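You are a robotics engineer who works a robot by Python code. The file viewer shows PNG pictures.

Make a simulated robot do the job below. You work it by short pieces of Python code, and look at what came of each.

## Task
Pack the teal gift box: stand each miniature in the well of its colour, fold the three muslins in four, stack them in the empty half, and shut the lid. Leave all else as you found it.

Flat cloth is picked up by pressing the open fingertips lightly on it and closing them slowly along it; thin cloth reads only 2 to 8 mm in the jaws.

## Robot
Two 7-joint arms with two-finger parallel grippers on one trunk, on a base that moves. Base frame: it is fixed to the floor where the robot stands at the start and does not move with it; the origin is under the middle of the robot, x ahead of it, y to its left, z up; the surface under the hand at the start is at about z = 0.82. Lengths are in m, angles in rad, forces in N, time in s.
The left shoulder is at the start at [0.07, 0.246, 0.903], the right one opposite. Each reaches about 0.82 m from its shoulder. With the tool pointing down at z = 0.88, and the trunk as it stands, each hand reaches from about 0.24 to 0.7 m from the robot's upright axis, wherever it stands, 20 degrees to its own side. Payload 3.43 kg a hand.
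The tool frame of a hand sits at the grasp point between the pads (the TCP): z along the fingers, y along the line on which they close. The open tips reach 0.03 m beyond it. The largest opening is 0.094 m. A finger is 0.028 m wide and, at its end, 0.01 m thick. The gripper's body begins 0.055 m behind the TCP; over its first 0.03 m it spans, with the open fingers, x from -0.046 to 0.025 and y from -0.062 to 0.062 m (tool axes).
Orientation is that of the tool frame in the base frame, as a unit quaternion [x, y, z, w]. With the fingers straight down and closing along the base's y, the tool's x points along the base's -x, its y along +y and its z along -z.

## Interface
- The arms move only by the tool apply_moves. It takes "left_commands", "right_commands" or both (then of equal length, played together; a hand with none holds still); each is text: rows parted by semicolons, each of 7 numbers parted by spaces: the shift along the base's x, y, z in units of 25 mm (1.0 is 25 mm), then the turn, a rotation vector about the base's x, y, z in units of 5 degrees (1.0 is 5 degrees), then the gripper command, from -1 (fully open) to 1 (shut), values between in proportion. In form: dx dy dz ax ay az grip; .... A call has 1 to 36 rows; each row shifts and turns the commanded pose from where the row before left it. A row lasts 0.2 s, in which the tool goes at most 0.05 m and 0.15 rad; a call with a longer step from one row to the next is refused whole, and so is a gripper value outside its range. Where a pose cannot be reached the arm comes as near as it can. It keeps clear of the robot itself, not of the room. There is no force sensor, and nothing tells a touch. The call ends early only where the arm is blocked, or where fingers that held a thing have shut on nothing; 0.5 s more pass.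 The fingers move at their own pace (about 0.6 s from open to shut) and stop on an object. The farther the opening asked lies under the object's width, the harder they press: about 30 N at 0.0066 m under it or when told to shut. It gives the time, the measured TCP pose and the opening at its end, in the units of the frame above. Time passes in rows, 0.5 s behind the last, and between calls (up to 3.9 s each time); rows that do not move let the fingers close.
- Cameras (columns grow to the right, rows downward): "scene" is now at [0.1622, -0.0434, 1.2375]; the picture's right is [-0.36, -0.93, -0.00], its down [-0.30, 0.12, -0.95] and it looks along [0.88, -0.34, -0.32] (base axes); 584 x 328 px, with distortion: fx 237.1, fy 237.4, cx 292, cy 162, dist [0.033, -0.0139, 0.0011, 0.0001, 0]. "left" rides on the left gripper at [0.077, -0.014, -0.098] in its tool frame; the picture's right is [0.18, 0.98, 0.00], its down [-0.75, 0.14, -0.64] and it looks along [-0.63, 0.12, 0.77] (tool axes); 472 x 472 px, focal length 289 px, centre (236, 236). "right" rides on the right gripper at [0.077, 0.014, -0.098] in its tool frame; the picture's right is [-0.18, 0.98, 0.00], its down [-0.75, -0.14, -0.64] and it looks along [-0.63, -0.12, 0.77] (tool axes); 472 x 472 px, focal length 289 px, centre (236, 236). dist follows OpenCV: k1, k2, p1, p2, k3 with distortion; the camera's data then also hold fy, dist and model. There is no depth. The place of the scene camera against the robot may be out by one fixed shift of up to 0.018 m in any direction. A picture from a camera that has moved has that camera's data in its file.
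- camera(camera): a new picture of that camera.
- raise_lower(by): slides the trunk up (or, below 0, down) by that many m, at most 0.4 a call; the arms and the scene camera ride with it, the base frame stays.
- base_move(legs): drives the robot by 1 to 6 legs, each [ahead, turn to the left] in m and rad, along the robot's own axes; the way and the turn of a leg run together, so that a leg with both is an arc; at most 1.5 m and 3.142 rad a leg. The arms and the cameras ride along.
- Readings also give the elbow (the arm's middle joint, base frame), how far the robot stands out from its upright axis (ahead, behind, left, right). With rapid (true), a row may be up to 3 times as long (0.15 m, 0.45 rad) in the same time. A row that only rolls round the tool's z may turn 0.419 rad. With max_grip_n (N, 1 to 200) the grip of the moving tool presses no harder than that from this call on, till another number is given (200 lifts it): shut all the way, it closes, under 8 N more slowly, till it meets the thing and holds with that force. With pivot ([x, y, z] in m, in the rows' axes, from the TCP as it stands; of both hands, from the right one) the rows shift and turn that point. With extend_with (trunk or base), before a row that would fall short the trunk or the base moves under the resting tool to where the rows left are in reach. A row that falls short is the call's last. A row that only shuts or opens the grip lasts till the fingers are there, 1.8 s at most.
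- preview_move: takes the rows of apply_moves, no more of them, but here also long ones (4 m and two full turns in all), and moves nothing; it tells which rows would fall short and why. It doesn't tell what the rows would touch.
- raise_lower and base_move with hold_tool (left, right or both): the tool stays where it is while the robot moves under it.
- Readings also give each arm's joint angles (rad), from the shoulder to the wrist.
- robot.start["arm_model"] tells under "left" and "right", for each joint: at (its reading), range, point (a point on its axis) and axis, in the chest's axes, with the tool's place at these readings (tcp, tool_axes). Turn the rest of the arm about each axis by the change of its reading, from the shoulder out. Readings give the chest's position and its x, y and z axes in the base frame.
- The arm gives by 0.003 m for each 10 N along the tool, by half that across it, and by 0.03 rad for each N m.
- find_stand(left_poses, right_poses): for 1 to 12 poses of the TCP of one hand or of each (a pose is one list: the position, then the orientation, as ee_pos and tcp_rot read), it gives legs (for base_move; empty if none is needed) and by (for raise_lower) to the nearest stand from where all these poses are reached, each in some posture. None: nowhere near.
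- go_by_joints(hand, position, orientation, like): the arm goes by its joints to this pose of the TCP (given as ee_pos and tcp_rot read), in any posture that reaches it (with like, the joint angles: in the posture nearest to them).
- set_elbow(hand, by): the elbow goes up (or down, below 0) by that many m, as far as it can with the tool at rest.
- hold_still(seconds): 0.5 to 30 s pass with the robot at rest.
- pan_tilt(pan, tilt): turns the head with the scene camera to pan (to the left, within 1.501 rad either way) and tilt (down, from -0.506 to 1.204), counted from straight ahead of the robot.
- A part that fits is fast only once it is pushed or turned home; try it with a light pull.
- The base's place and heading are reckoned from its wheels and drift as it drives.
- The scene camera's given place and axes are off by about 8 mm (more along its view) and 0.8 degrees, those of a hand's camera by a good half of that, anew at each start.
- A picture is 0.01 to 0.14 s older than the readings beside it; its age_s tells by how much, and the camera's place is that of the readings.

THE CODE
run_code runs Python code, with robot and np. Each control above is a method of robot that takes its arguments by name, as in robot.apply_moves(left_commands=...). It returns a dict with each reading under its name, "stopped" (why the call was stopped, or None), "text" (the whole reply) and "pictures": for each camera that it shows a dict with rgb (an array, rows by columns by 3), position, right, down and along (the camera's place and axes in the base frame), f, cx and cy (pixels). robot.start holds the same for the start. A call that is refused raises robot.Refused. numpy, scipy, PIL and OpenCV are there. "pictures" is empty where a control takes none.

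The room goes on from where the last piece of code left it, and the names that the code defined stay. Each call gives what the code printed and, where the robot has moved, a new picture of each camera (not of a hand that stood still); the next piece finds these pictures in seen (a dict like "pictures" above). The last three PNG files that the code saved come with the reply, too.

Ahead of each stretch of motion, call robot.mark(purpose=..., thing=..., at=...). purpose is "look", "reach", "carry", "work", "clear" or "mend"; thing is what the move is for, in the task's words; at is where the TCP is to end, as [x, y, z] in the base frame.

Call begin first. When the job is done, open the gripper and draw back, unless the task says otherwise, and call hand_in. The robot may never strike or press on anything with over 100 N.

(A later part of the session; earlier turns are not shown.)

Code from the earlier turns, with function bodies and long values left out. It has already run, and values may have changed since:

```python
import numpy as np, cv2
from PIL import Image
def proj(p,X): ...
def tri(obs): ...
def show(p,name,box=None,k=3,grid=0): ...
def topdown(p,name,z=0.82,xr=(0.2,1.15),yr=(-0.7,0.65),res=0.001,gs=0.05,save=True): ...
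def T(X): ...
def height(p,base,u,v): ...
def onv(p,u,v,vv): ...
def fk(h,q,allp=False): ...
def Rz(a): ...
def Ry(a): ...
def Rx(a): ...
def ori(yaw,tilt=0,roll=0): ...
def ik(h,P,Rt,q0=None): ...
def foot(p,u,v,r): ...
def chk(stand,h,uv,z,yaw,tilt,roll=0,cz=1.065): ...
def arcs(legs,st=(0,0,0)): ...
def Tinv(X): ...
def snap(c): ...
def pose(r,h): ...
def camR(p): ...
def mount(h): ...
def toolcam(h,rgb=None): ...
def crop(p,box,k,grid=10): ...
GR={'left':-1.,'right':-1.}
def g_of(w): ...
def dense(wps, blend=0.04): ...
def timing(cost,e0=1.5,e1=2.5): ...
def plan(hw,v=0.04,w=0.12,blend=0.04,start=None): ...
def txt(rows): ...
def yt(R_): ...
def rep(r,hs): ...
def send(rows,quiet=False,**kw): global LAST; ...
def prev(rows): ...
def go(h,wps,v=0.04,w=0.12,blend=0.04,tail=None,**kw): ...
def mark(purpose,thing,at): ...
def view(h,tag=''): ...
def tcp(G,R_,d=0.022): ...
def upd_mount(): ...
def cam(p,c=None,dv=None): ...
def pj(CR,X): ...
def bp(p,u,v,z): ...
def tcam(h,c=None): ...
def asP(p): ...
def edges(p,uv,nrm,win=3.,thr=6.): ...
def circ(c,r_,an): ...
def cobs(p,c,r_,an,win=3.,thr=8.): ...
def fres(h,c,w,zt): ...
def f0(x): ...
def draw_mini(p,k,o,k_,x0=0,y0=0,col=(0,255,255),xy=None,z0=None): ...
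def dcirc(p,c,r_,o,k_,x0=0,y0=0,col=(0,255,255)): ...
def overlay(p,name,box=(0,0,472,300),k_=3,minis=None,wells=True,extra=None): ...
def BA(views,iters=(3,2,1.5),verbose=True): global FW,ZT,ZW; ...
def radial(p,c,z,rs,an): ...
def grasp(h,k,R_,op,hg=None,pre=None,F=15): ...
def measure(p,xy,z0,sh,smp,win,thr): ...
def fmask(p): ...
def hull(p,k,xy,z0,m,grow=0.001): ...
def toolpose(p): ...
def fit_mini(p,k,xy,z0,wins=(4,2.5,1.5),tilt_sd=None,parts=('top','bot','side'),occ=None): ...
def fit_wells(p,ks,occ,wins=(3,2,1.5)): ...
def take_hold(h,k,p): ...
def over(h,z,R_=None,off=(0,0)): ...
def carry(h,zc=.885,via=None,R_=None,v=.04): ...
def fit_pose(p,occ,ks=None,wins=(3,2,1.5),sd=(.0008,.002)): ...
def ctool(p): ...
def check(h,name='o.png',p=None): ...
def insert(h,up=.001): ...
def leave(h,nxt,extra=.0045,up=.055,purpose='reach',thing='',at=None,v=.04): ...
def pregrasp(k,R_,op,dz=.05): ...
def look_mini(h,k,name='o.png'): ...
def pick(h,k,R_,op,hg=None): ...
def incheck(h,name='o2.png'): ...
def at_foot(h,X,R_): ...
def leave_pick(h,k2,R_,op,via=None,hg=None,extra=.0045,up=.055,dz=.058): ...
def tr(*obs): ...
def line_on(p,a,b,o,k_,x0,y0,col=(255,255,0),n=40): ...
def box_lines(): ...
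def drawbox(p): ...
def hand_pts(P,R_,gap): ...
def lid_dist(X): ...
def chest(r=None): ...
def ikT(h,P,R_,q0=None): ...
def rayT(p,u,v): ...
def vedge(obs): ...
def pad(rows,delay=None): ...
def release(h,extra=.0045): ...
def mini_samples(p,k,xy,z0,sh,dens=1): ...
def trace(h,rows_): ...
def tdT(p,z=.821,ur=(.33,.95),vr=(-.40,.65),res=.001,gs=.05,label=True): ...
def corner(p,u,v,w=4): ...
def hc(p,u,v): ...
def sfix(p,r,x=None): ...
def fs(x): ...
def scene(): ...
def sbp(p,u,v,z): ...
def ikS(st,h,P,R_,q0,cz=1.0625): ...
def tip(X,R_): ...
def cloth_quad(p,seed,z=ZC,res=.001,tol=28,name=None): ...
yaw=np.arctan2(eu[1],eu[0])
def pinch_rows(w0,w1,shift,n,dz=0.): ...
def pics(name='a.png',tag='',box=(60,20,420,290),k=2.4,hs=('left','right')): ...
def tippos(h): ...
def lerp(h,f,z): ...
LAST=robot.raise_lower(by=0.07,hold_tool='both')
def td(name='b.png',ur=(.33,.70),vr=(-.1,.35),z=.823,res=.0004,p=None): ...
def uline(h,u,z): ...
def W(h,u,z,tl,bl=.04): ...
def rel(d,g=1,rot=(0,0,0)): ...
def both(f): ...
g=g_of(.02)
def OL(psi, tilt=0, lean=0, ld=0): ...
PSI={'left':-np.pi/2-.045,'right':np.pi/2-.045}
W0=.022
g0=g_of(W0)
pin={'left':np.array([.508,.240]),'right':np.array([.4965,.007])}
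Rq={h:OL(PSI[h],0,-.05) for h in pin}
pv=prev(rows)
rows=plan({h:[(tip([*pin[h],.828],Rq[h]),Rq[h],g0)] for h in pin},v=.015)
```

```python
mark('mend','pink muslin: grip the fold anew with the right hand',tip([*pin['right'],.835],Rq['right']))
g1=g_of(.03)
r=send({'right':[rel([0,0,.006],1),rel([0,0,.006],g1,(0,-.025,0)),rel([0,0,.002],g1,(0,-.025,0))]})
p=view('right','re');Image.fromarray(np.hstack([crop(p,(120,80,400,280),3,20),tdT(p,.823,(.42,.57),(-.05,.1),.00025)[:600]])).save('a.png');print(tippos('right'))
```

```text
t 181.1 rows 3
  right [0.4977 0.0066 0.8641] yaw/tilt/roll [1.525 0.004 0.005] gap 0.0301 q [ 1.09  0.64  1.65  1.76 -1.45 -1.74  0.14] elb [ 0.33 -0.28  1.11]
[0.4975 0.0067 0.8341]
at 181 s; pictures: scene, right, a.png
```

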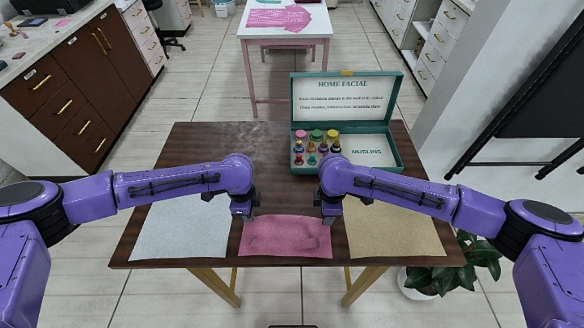

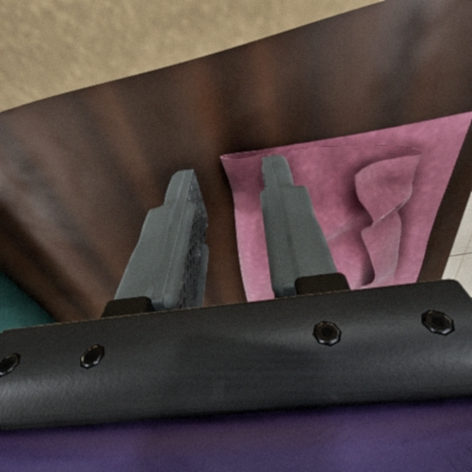

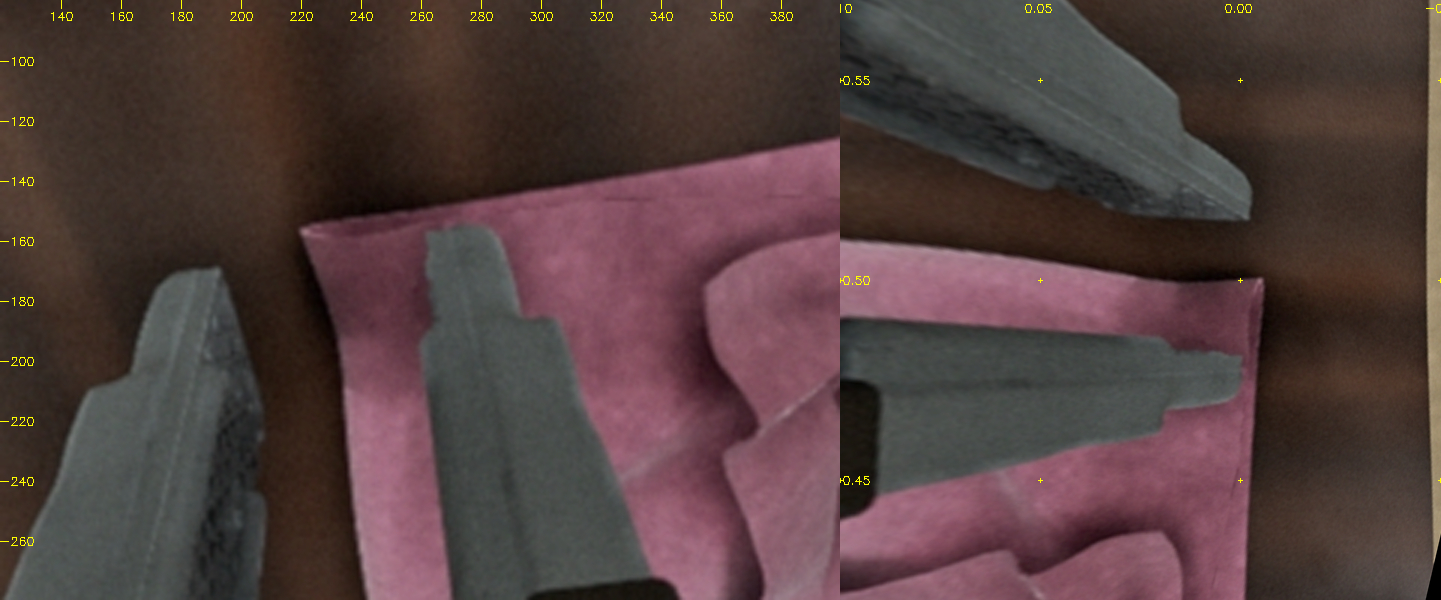

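```python
h='right';Rq[h]=OL(PSI[h],0,.01);pin[h]=np.array([.489,.008])
rows=plan({h:[(tip([*pin[h],.826],Rq[h]),Rq[h],g1)]},v=.012)
rows[h]+=[rel([0,0,-.004],g1),rel([0,0,-.0025],g1),rel([0,0,0],g1)]+[rel([.002,0,0],g_of(w)) for w in(.025,.020,.015,.010)]+[rel([0,0,0],1)]
r=send(rows);ps=pics(box=(100,80,380,260),k=3);print(tippos(h))
```

```text
t 188.8 rows 12
  right [0.4966 0.0082 0.8517] yaw/tilt/roll [ 1.526  0.001 -0.016] gap 0.0022 q [ 1.06  0.63  1.65  1.75 -1.51 -1.7   0.13] elb [ 0.33 -0.28  1.1 ]
[0.4971 0.0082 0.8217]
at 189 s; pictures: scene, right, a.png
```

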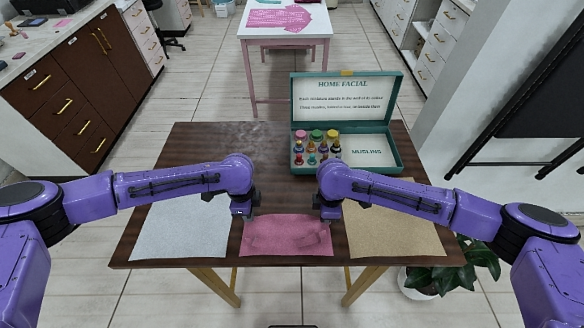

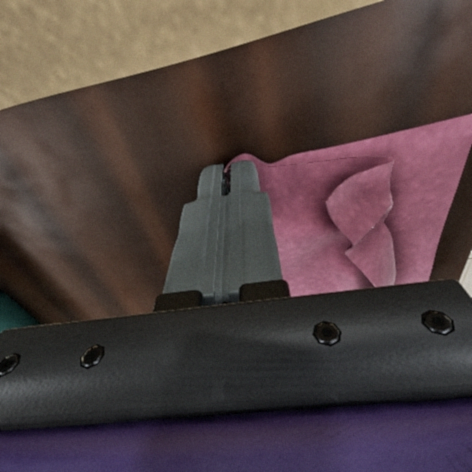

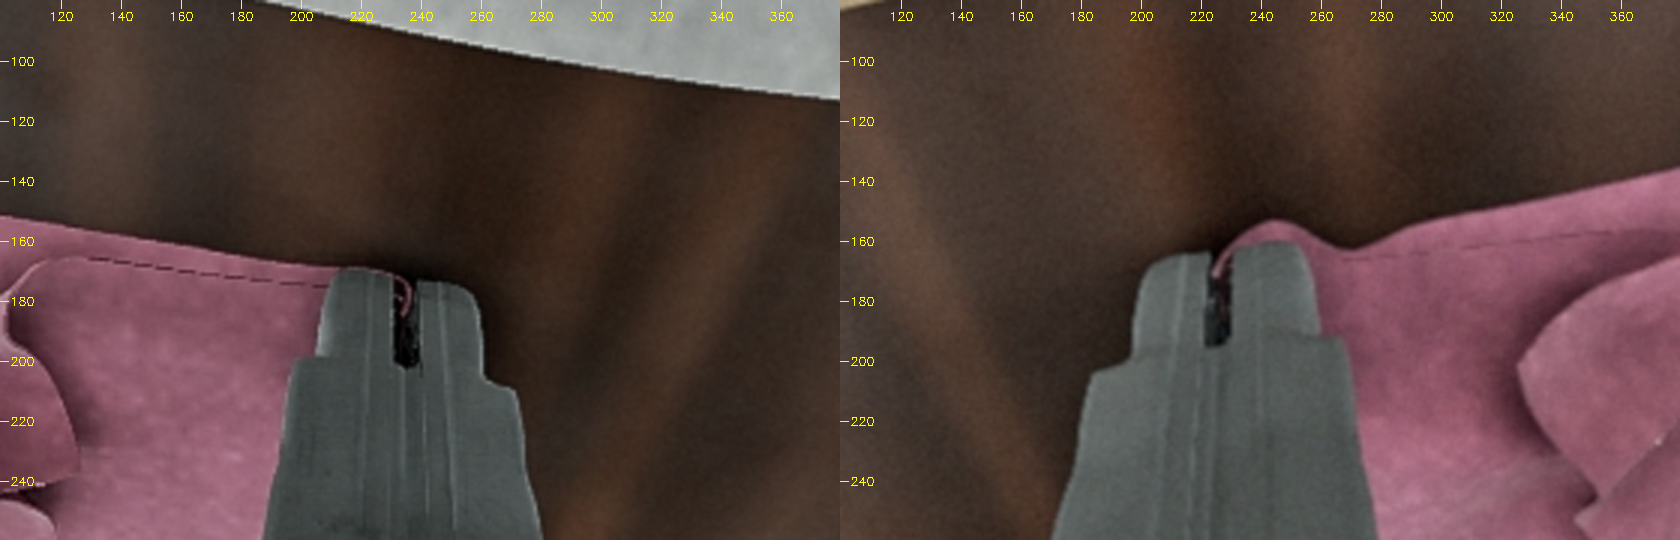

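```python
pin={h:tippos(h)[:2] for h in pin}
Rq={h:OL(PSI[h],0,0) for h in pin}
rows=plan({h:[(tip([pin[h][0]-.01,pin[h][1],.88],Rq[h]),Rq[h],1,.04),(tip([pin[h][0]+.005,pin[h][1],.96],Rq[h]),Rq[h],1,.04),(tip([pin[h][0]+.04,pin[h][1],.99],Rq[h]),Rq[h],1)] for h in pin},v=.028)
pv=prev(rows);print(pv)
mark('work','pink muslin: hang it from its middle fold',tip([pin['left'][0]+.04,pin['left'][1],.99],Rq['left']))
r=send(rows);ps=pics(box=(0,0,472,300),k=1.8);S=scene();show(S,'b.png',box=(190,110,400,280),k=6)
```

```text
every row is in reach
t 191.3 rows 9
  left [0.5441 0.2396 1.0172] yaw/tilt/roll [-1.61  -0.004 -0.002] gap 0.0026 q [ 1.61  0.68  1.48  1.74 -0.98 -1.82  0.03] elb [0.36 0.52 1.23]
  right [0.5376 0.008  1.0182] yaw/tilt/roll [1.526 0.001 0.002] gap 0.0022 q [ 1.4   0.61  1.74  1.74 -1.02 -2.04  0.26] elb [ 0.36 -0.28  1.18]
at 193 s; pictures: scene, right, left, a.png, b.png
```

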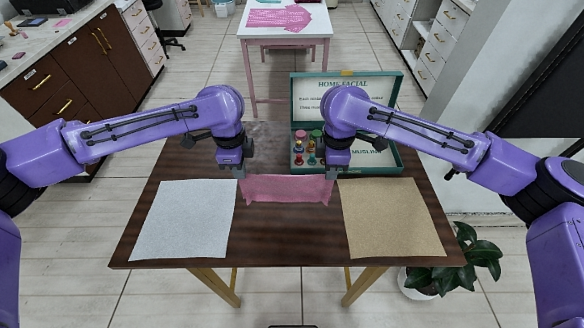

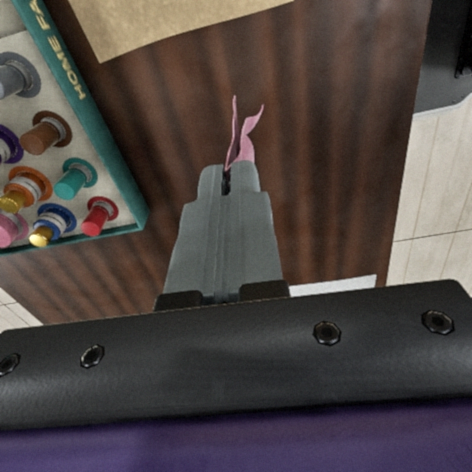

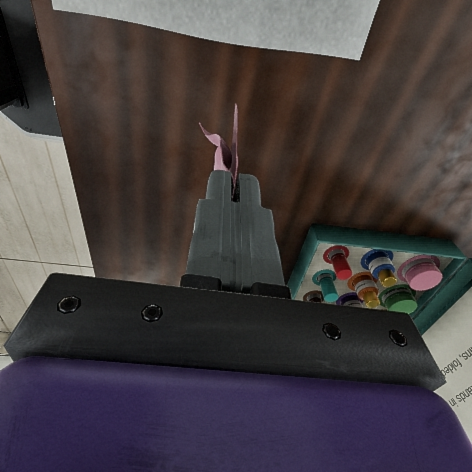

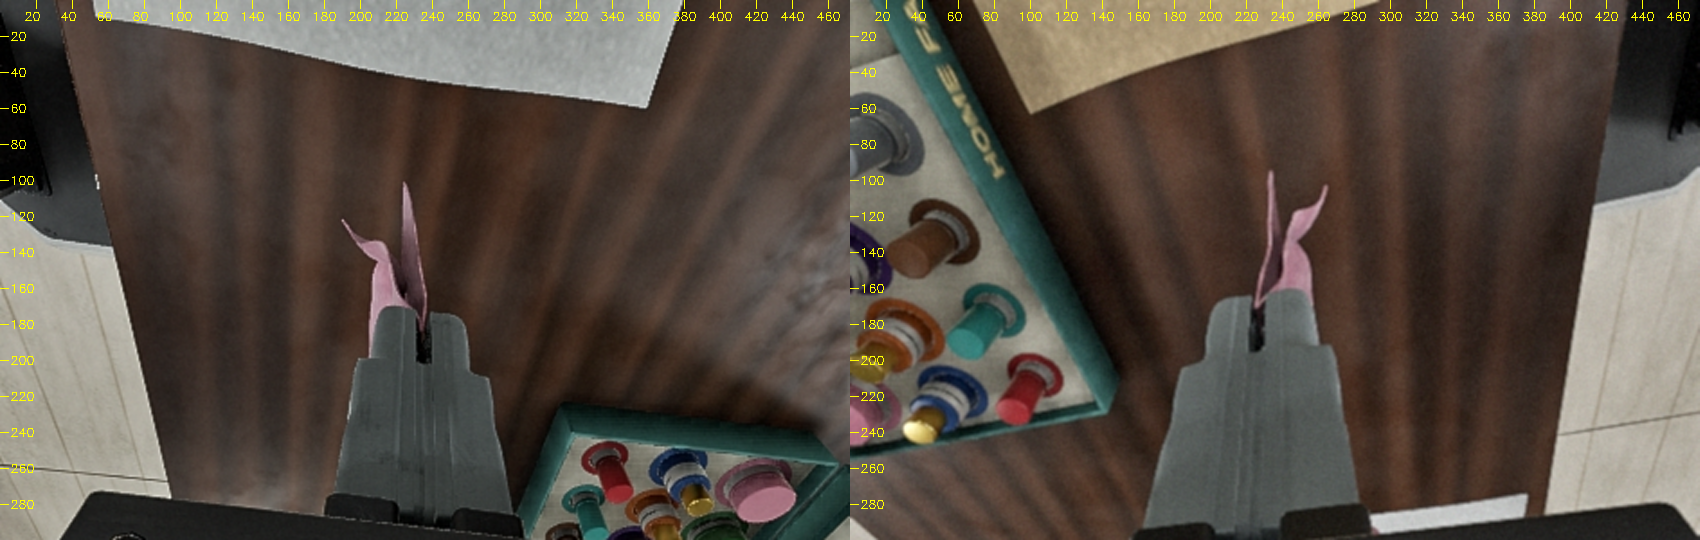

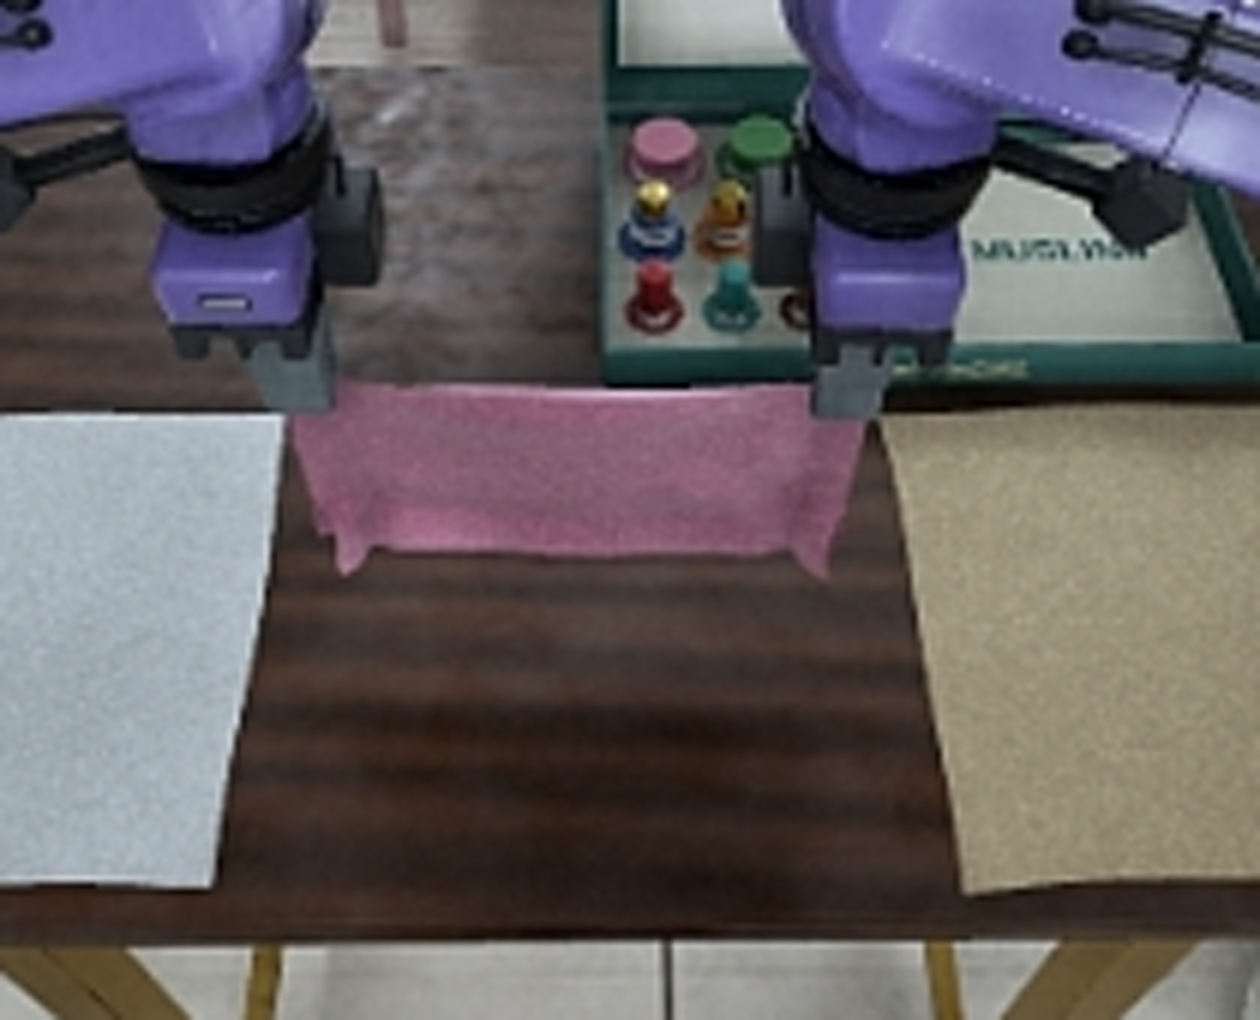

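```python
def LW(h,du,z,lean,bl=.03):
    R_=OL(PSI[h],0,lean);return (tip([du+(0.003 if h=='left' else -.003),pin[h][1],z],R_),R_,1,bl)
rows=plan({h:[LW(h,.425,.985,0),LW(h,.44,.95,-.05),LW(h,.53,.878,-.25),LW(h,.595,.829,-.36)] for h in pin},v=.022)
pv=prev(rows);print(pv)
if 'every row' in pv:
    mark('work','lay the pink muslin down, folded in two',LW('left',.595,.829,-.36)[0])
    r=send(rows);ps=pics(box=(0,0,472,300),k=1.8);S=td()
```

```text
every row is in reach
t 197.2 rows 18
  left [0.6086 0.238  0.8573] yaw/tilt/roll [-1.623  0.022 -0.369] gap 0.0026 q [ 1.3   0.17  1.44  0.69 -0.8  -1.91 -0.48] elb [0.39 0.38 1.14]
  right [0.602  0.0084 0.8563] yaw/tilt/roll [ 1.526 -0.019  0.361] gap 0.0022 q [ 1.19  0.14  1.71  0.71 -1.01 -2.02 -0.29] elb [ 0.38 -0.14  1.12]
at 197 s; pictures: scene, right, left, a.png, b.png
```

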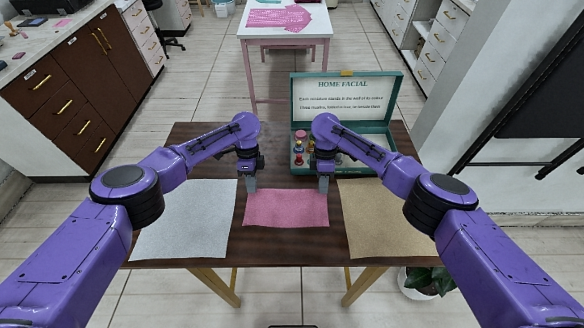

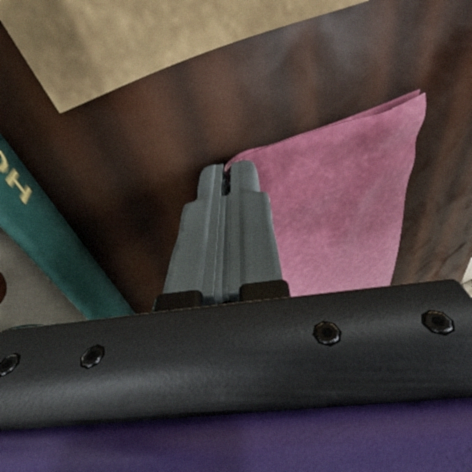

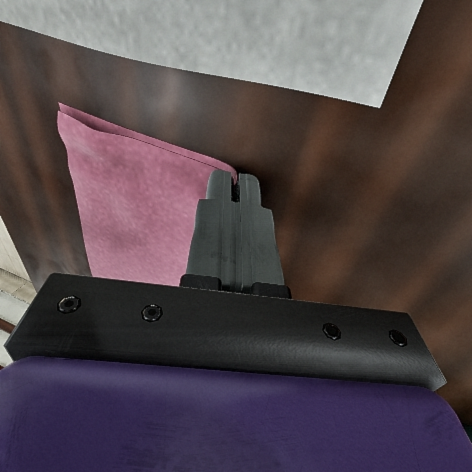

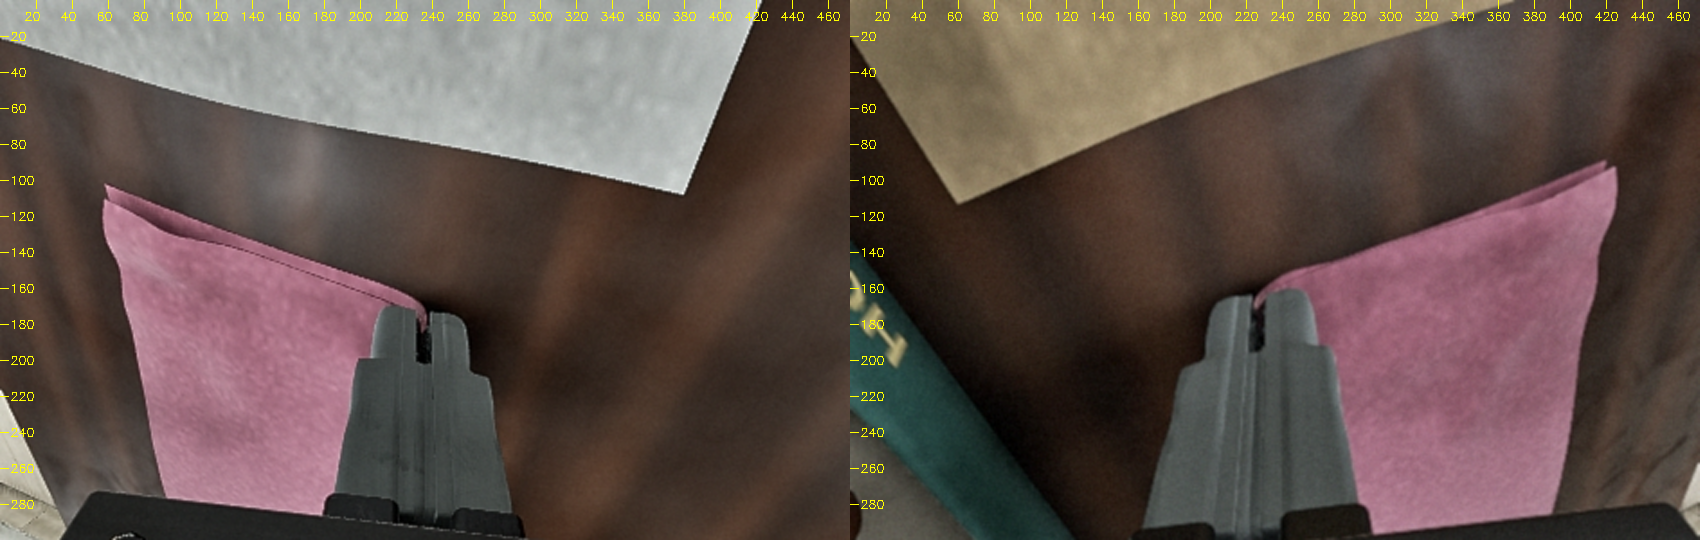

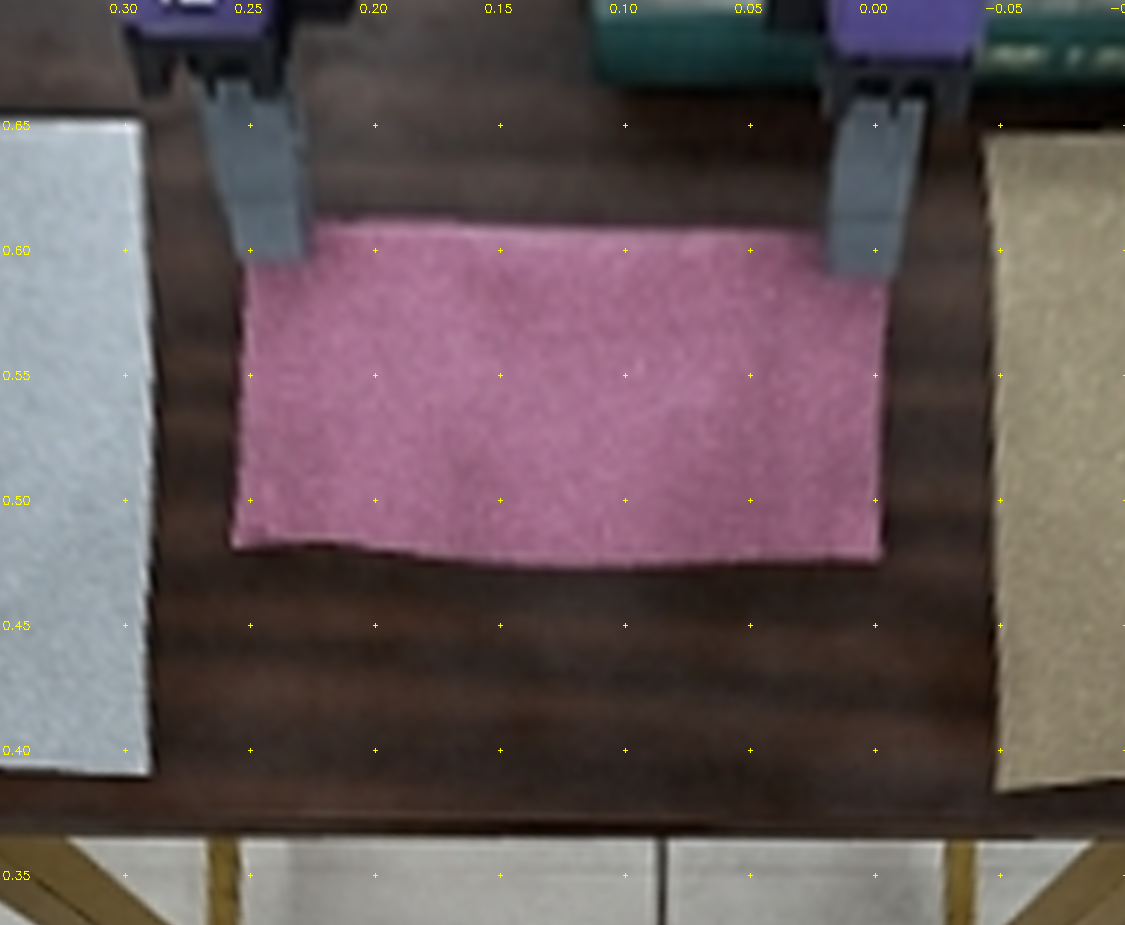

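```python
def pair(c,phi,d,z,tilt=0,lean=0,ld=0,g=1,bl=.03):
    e=np.array([np.cos(phi),np.sin(phi)]);o={}
    for h,sg,psi in(('left',1,phi-np.pi),('right',-1,phi)):
        R_=OL(psi,tilt,lean,ld);o[h]=(tip([*(np.array(c)+sg*e*d/2),z],R_),R_,g,bl)
    return o
def pairs(lst): return {h:[x[h] for x in lst] for h in('left','right')}
W0=.044;g0=g_of(W0);gr=g_of(.02)
rel_rows={h:[rel([.002,0,.002],gr),rel([.004,0,.003],gr)] for h in pin}
st={h:(pose(LAST,h)[0]+[.006,0,.005],pose(LAST,h)[1]) for h in pin}
c2=np.array([.5425,.1255]);ph=-.04
GR['left']=GR['right']=gr
lst=[pair([.603,.123],np.pi/2-.045,.231,.865,0,-.25,g=gr),pair([.575,.124],.95,.19,.89,.05,-.08,g=g0,bl=.05),pair([.55,.125],.4,.14,.885,.09,0,g=g0,bl=.05),pair(c2,ph,.102,.858,.1,g=g0)]
rows=plan(pairs(lst),v=.035,w=.14,start=st);GR['left']=GR['right']=1
rows={h:rel_rows[h]+rows[h] for h in rows}
pv=prev(rows);print(pv)
if 'every row' in pv:
    mark('reach','pink muslin: cross line for the second fold',pair(c2,ph,.102,.822,.1)['left'][0])
    r=send(rows);ps=pics(box=(0,0,472,300),k=1.8)
    Image.fromarray(np.vstack([tdT(ps[0],.823,(.53,.67),(-.03,.29),.00025),tdT(ps[1],.823,(.42,.56),(-.03,.29),.00025)])).save('b.png')
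```

```text
every row is in reach
t 201.1 rows 17
  left [0.5968 0.1229 0.8877] yaw/tilt/roll [3.106 0.099 0.001] gap 0.0445 q [ 1.28  0.12  1.59  1.01 -1.19 -1.77 -1.73] elb [0.39 0.36 1.14]
  right [0.4892 0.1272 0.8881] yaw/tilt/roll [-0.042  0.097  0.001] gap 0.0442 q [ 1.3   0.3   1.45  1.65 -1.45 -1.66  1.96] elb [ 0.38 -0.19  1.14]
at 201 s; pictures: scene, right, left, a.png, b.png
```

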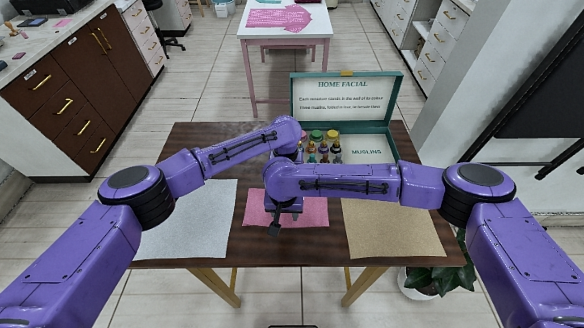

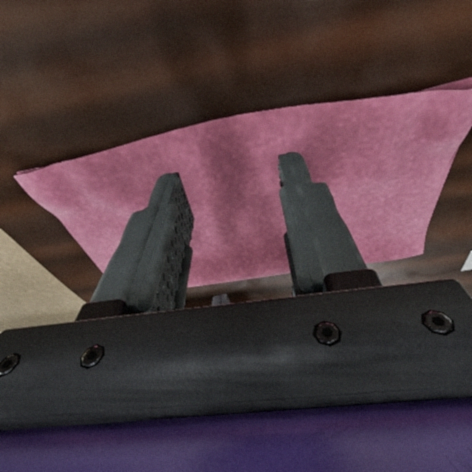

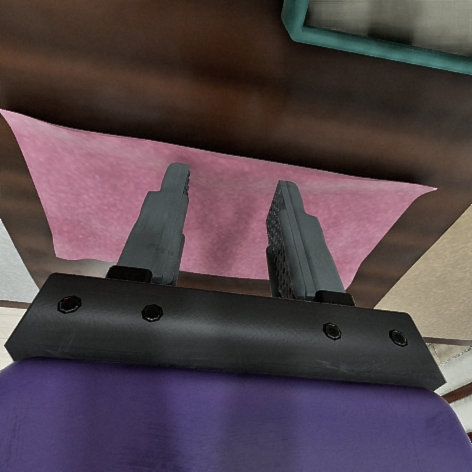

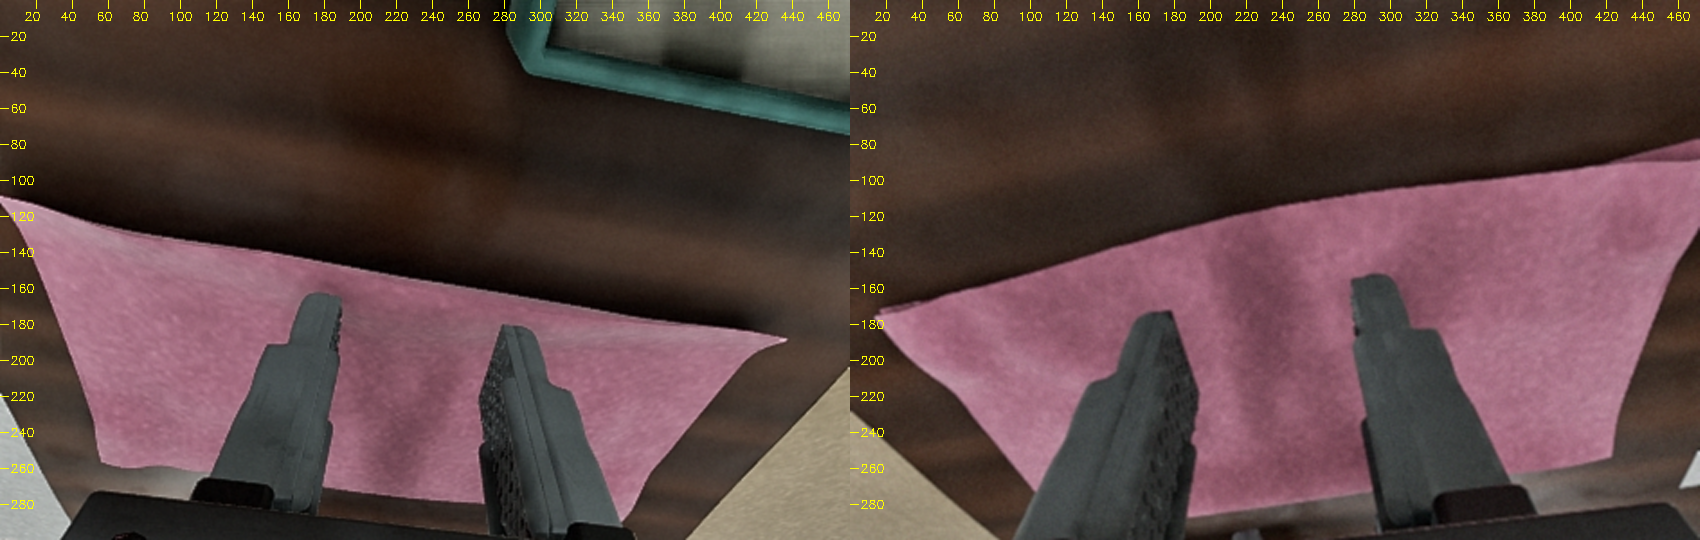

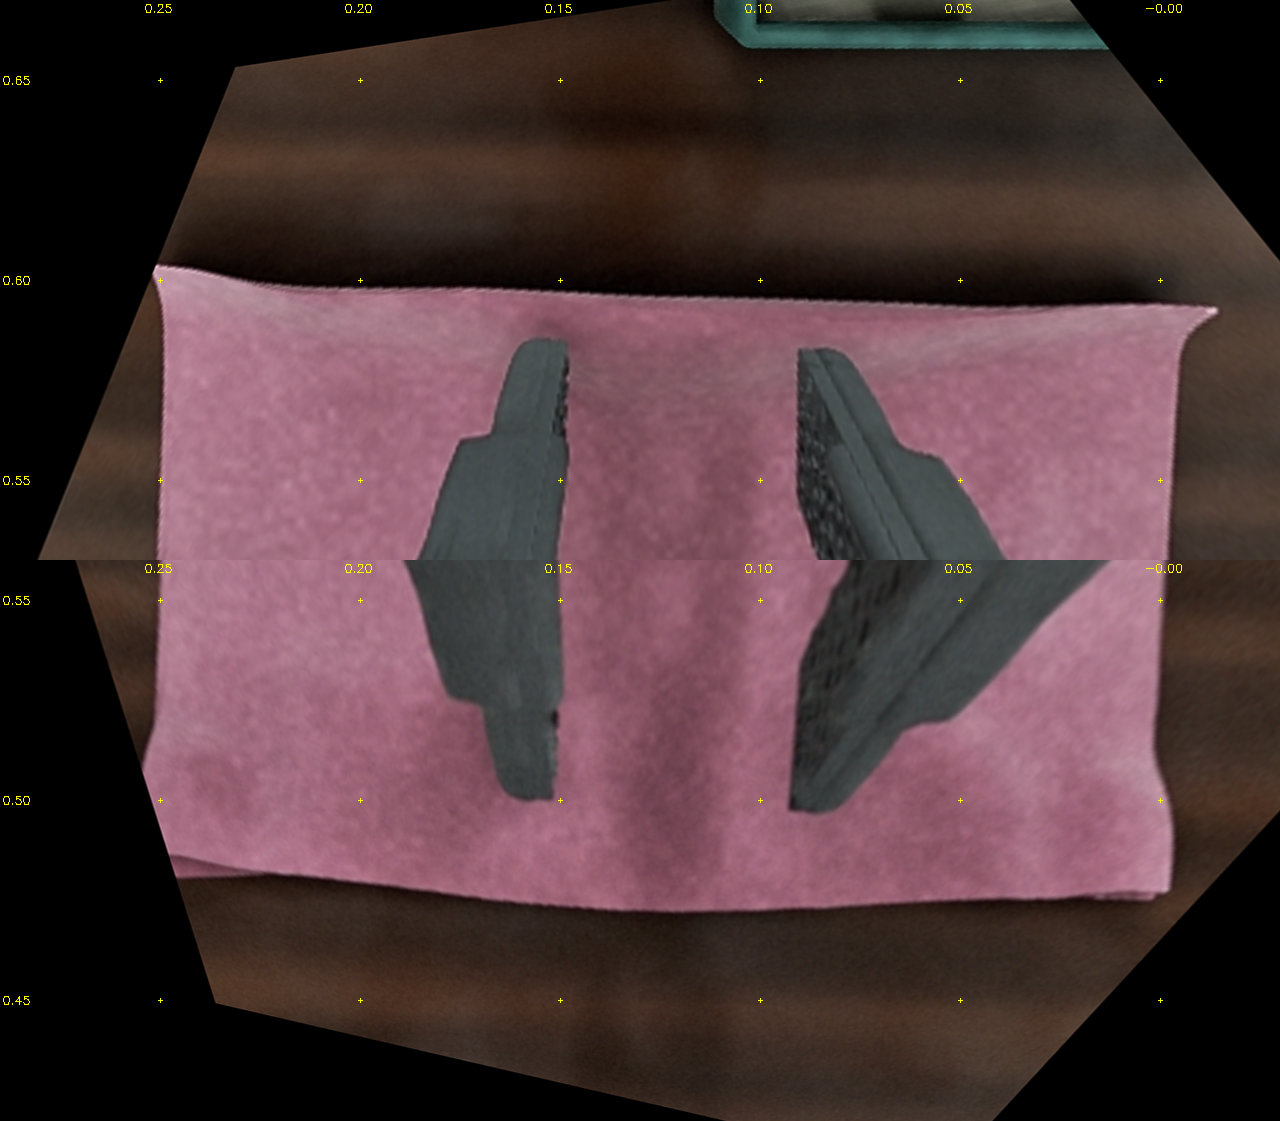

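```python
c2=np.array([.540,.1245]);d2=.094
rows=plan(pairs([pair(c2,ph,d2,.832,.1,g=g0)]),v=.016)
for h in rows: rows[h]+=[rel([0,0,-.006],g0),rel([0,0,-.0035],g0),rel([0,0,-.0017],g0),rel([0,0,0],g0)]+[rel([0,0,0],g_of(w)) for w in(.039,.034,.029,.024,.019,.013)]+[rel([0,0,0],1)]
pv=prev(rows);print(pv)
if 'every row' in pv:
    r=send(rows);ps=pics(box=(60,60,420,290),k=2.4);print({h:tippos(h) for h in pin})
```

```text
every row is in reach
t 210.2 rows 15
  left [0.59   0.1226 0.8535] yaw/tilt/roll [ 3.103  0.097 -0.001] gap 0.0035 q [ 1.22  0.1   1.59  0.97 -1.26 -1.71 -1.78] elb [0.39 0.36 1.12]
  right [0.4901 0.1265 0.8527] yaw/tilt/roll [-0.038  0.101  0.002] gap 0.0026 q [ 1.24  0.28  1.42  1.59 -1.53 -1.58  1.9 ] elb [ 0.38 -0.19  1.12]
{'left': array([0.5871, 0.1228, 0.8236]), 'right': array([0.4931, 0.1264, 0.8229])}
at 210 s; pictures: scene, right, left, a.png
```

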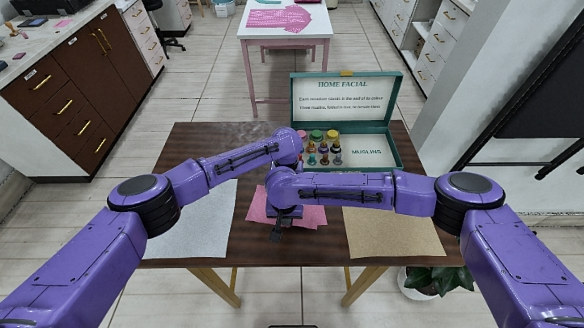

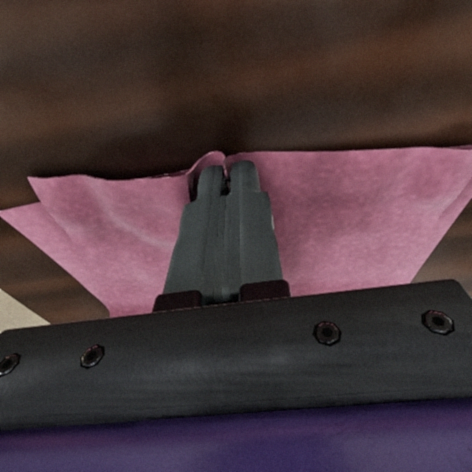

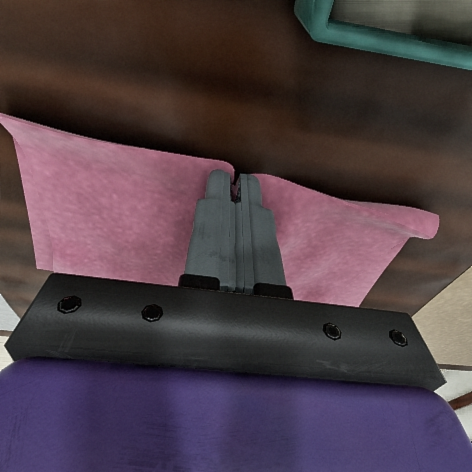

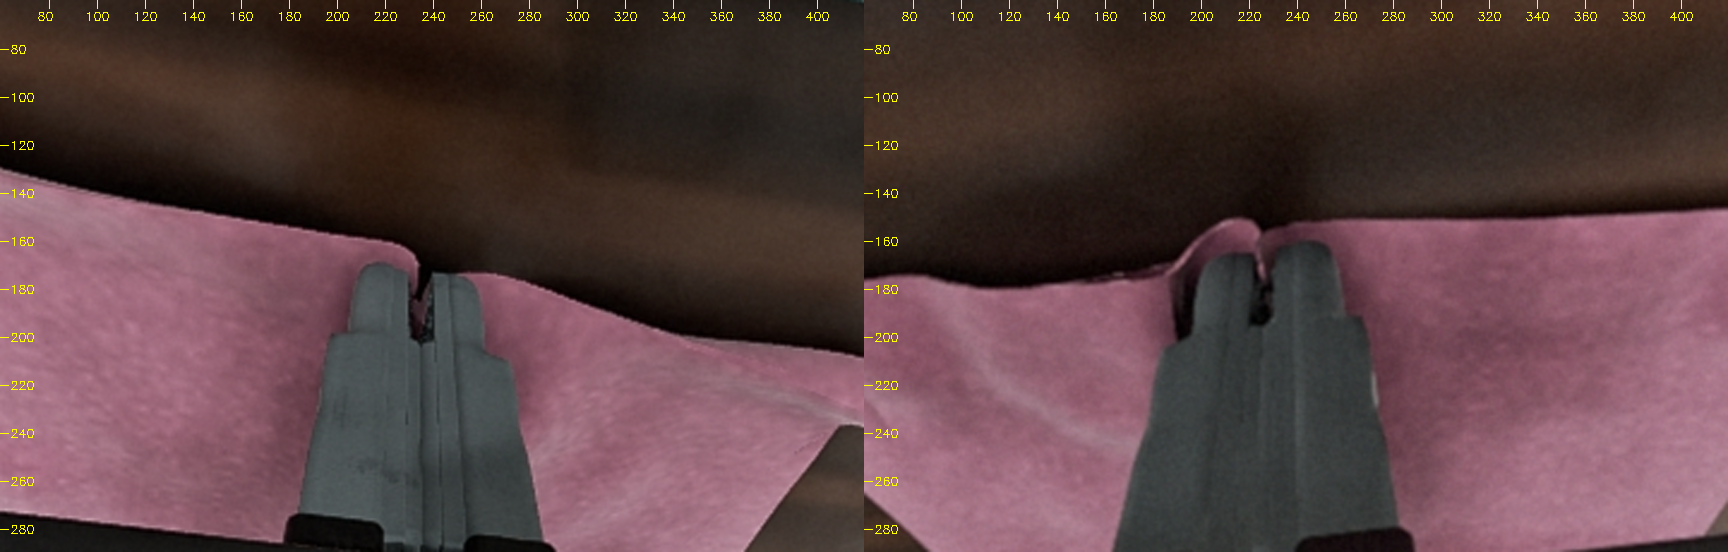

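```python
Image.fromarray(np.vstack([tdT(ps[0],.823,(.53,.64),(-.03,.29),.00025),tdT(ps[1],.823,(.44,.56),(-.03,.29),.00025)])).save('b.png')
S=scene();show(S,'c.png',box=(230,160,350,250),k=10)
im=ps[1]['rgb'].astype(float);im=np.clip((im/255)**.6*255,0,255).astype(np.uint8)
show(im,'a.png',box=(150,125,300,225),k=9,grid=10)
```

```text
at 210 s; pictures: b.png, c.png, a.png
```

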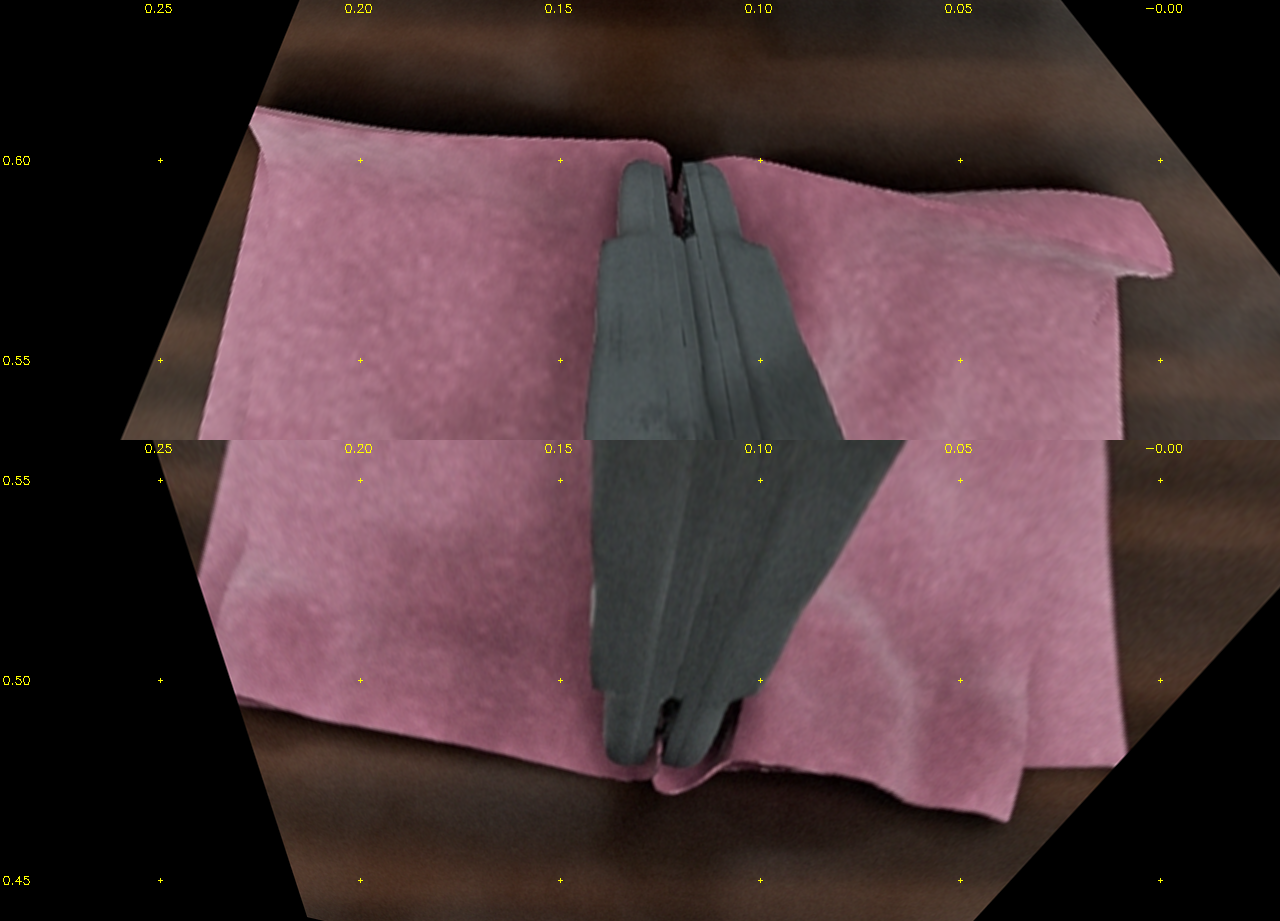

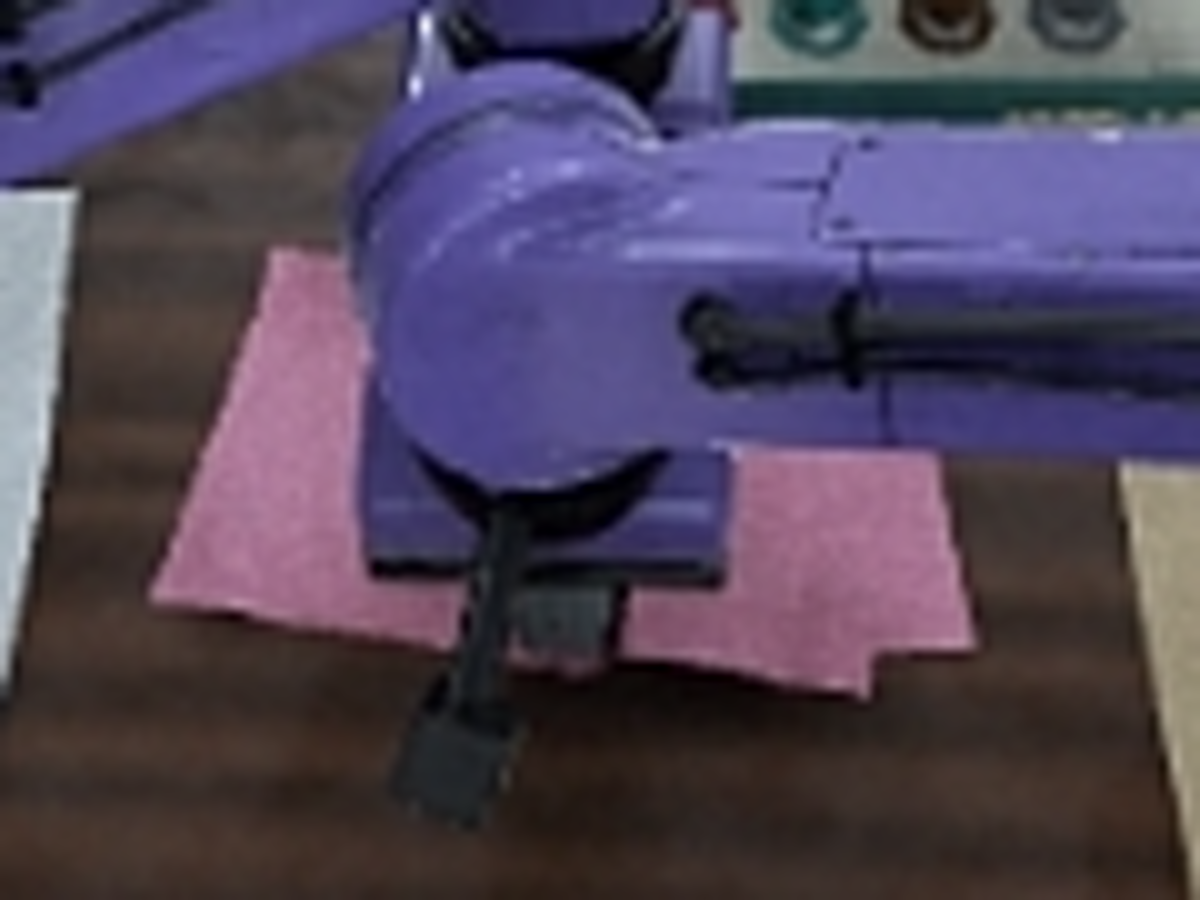

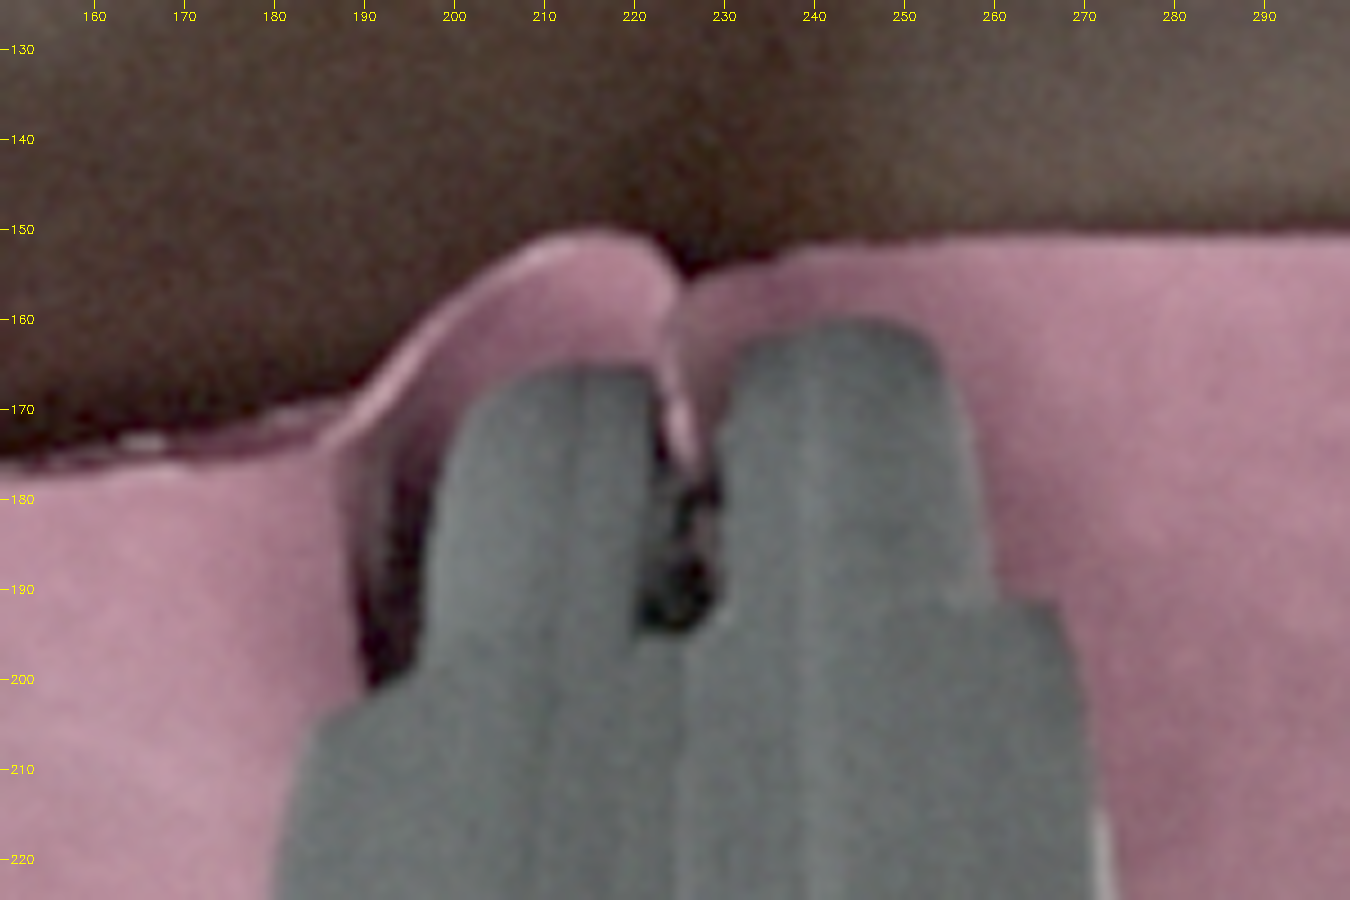

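```python
mark('mend','pink muslin: spread it flat for a pinch that takes both layers',pose(LAST,'right')[0])
rows={h:[rel([0,0,0],g_of(w)) for w in(.012,.019,.026,.033,.040,.046)] for h in pin}
r=send(rows);ps=pics(box=(60,60,420,290),k=2.4)
Image.fromarray(np.vstack([tdT(ps[0],.823,(.53,.64),(-.03,.29),.00025),tdT(ps[1],.823,(.44,.56),(-.03,.29),.00025)])).save('b.png')
S=scene();show(S,'c.png',box=(230,160,350,250),k=8)
```

```text
t 222.0 rows 6
  left [0.5893 0.1218 0.8535] yaw/tilt/roll [3.097 0.099 0.002] gap 0.0458 q [ 1.22  0.1   1.58  0.97 -1.26 -1.7  -1.78] elb [0.39 0.36 1.12]
  right [0.4893 0.1269 0.8528] yaw/tilt/roll [-0.046  0.109  0.001] gap 0.0454 q [ 1.24  0.28  1.42  1.59 -1.54 -1.58  1.92] elb [ 0.38 -0.18  1.13]
at 222 s; pictures: scene, right, left, a.png, b.png, c.png
```

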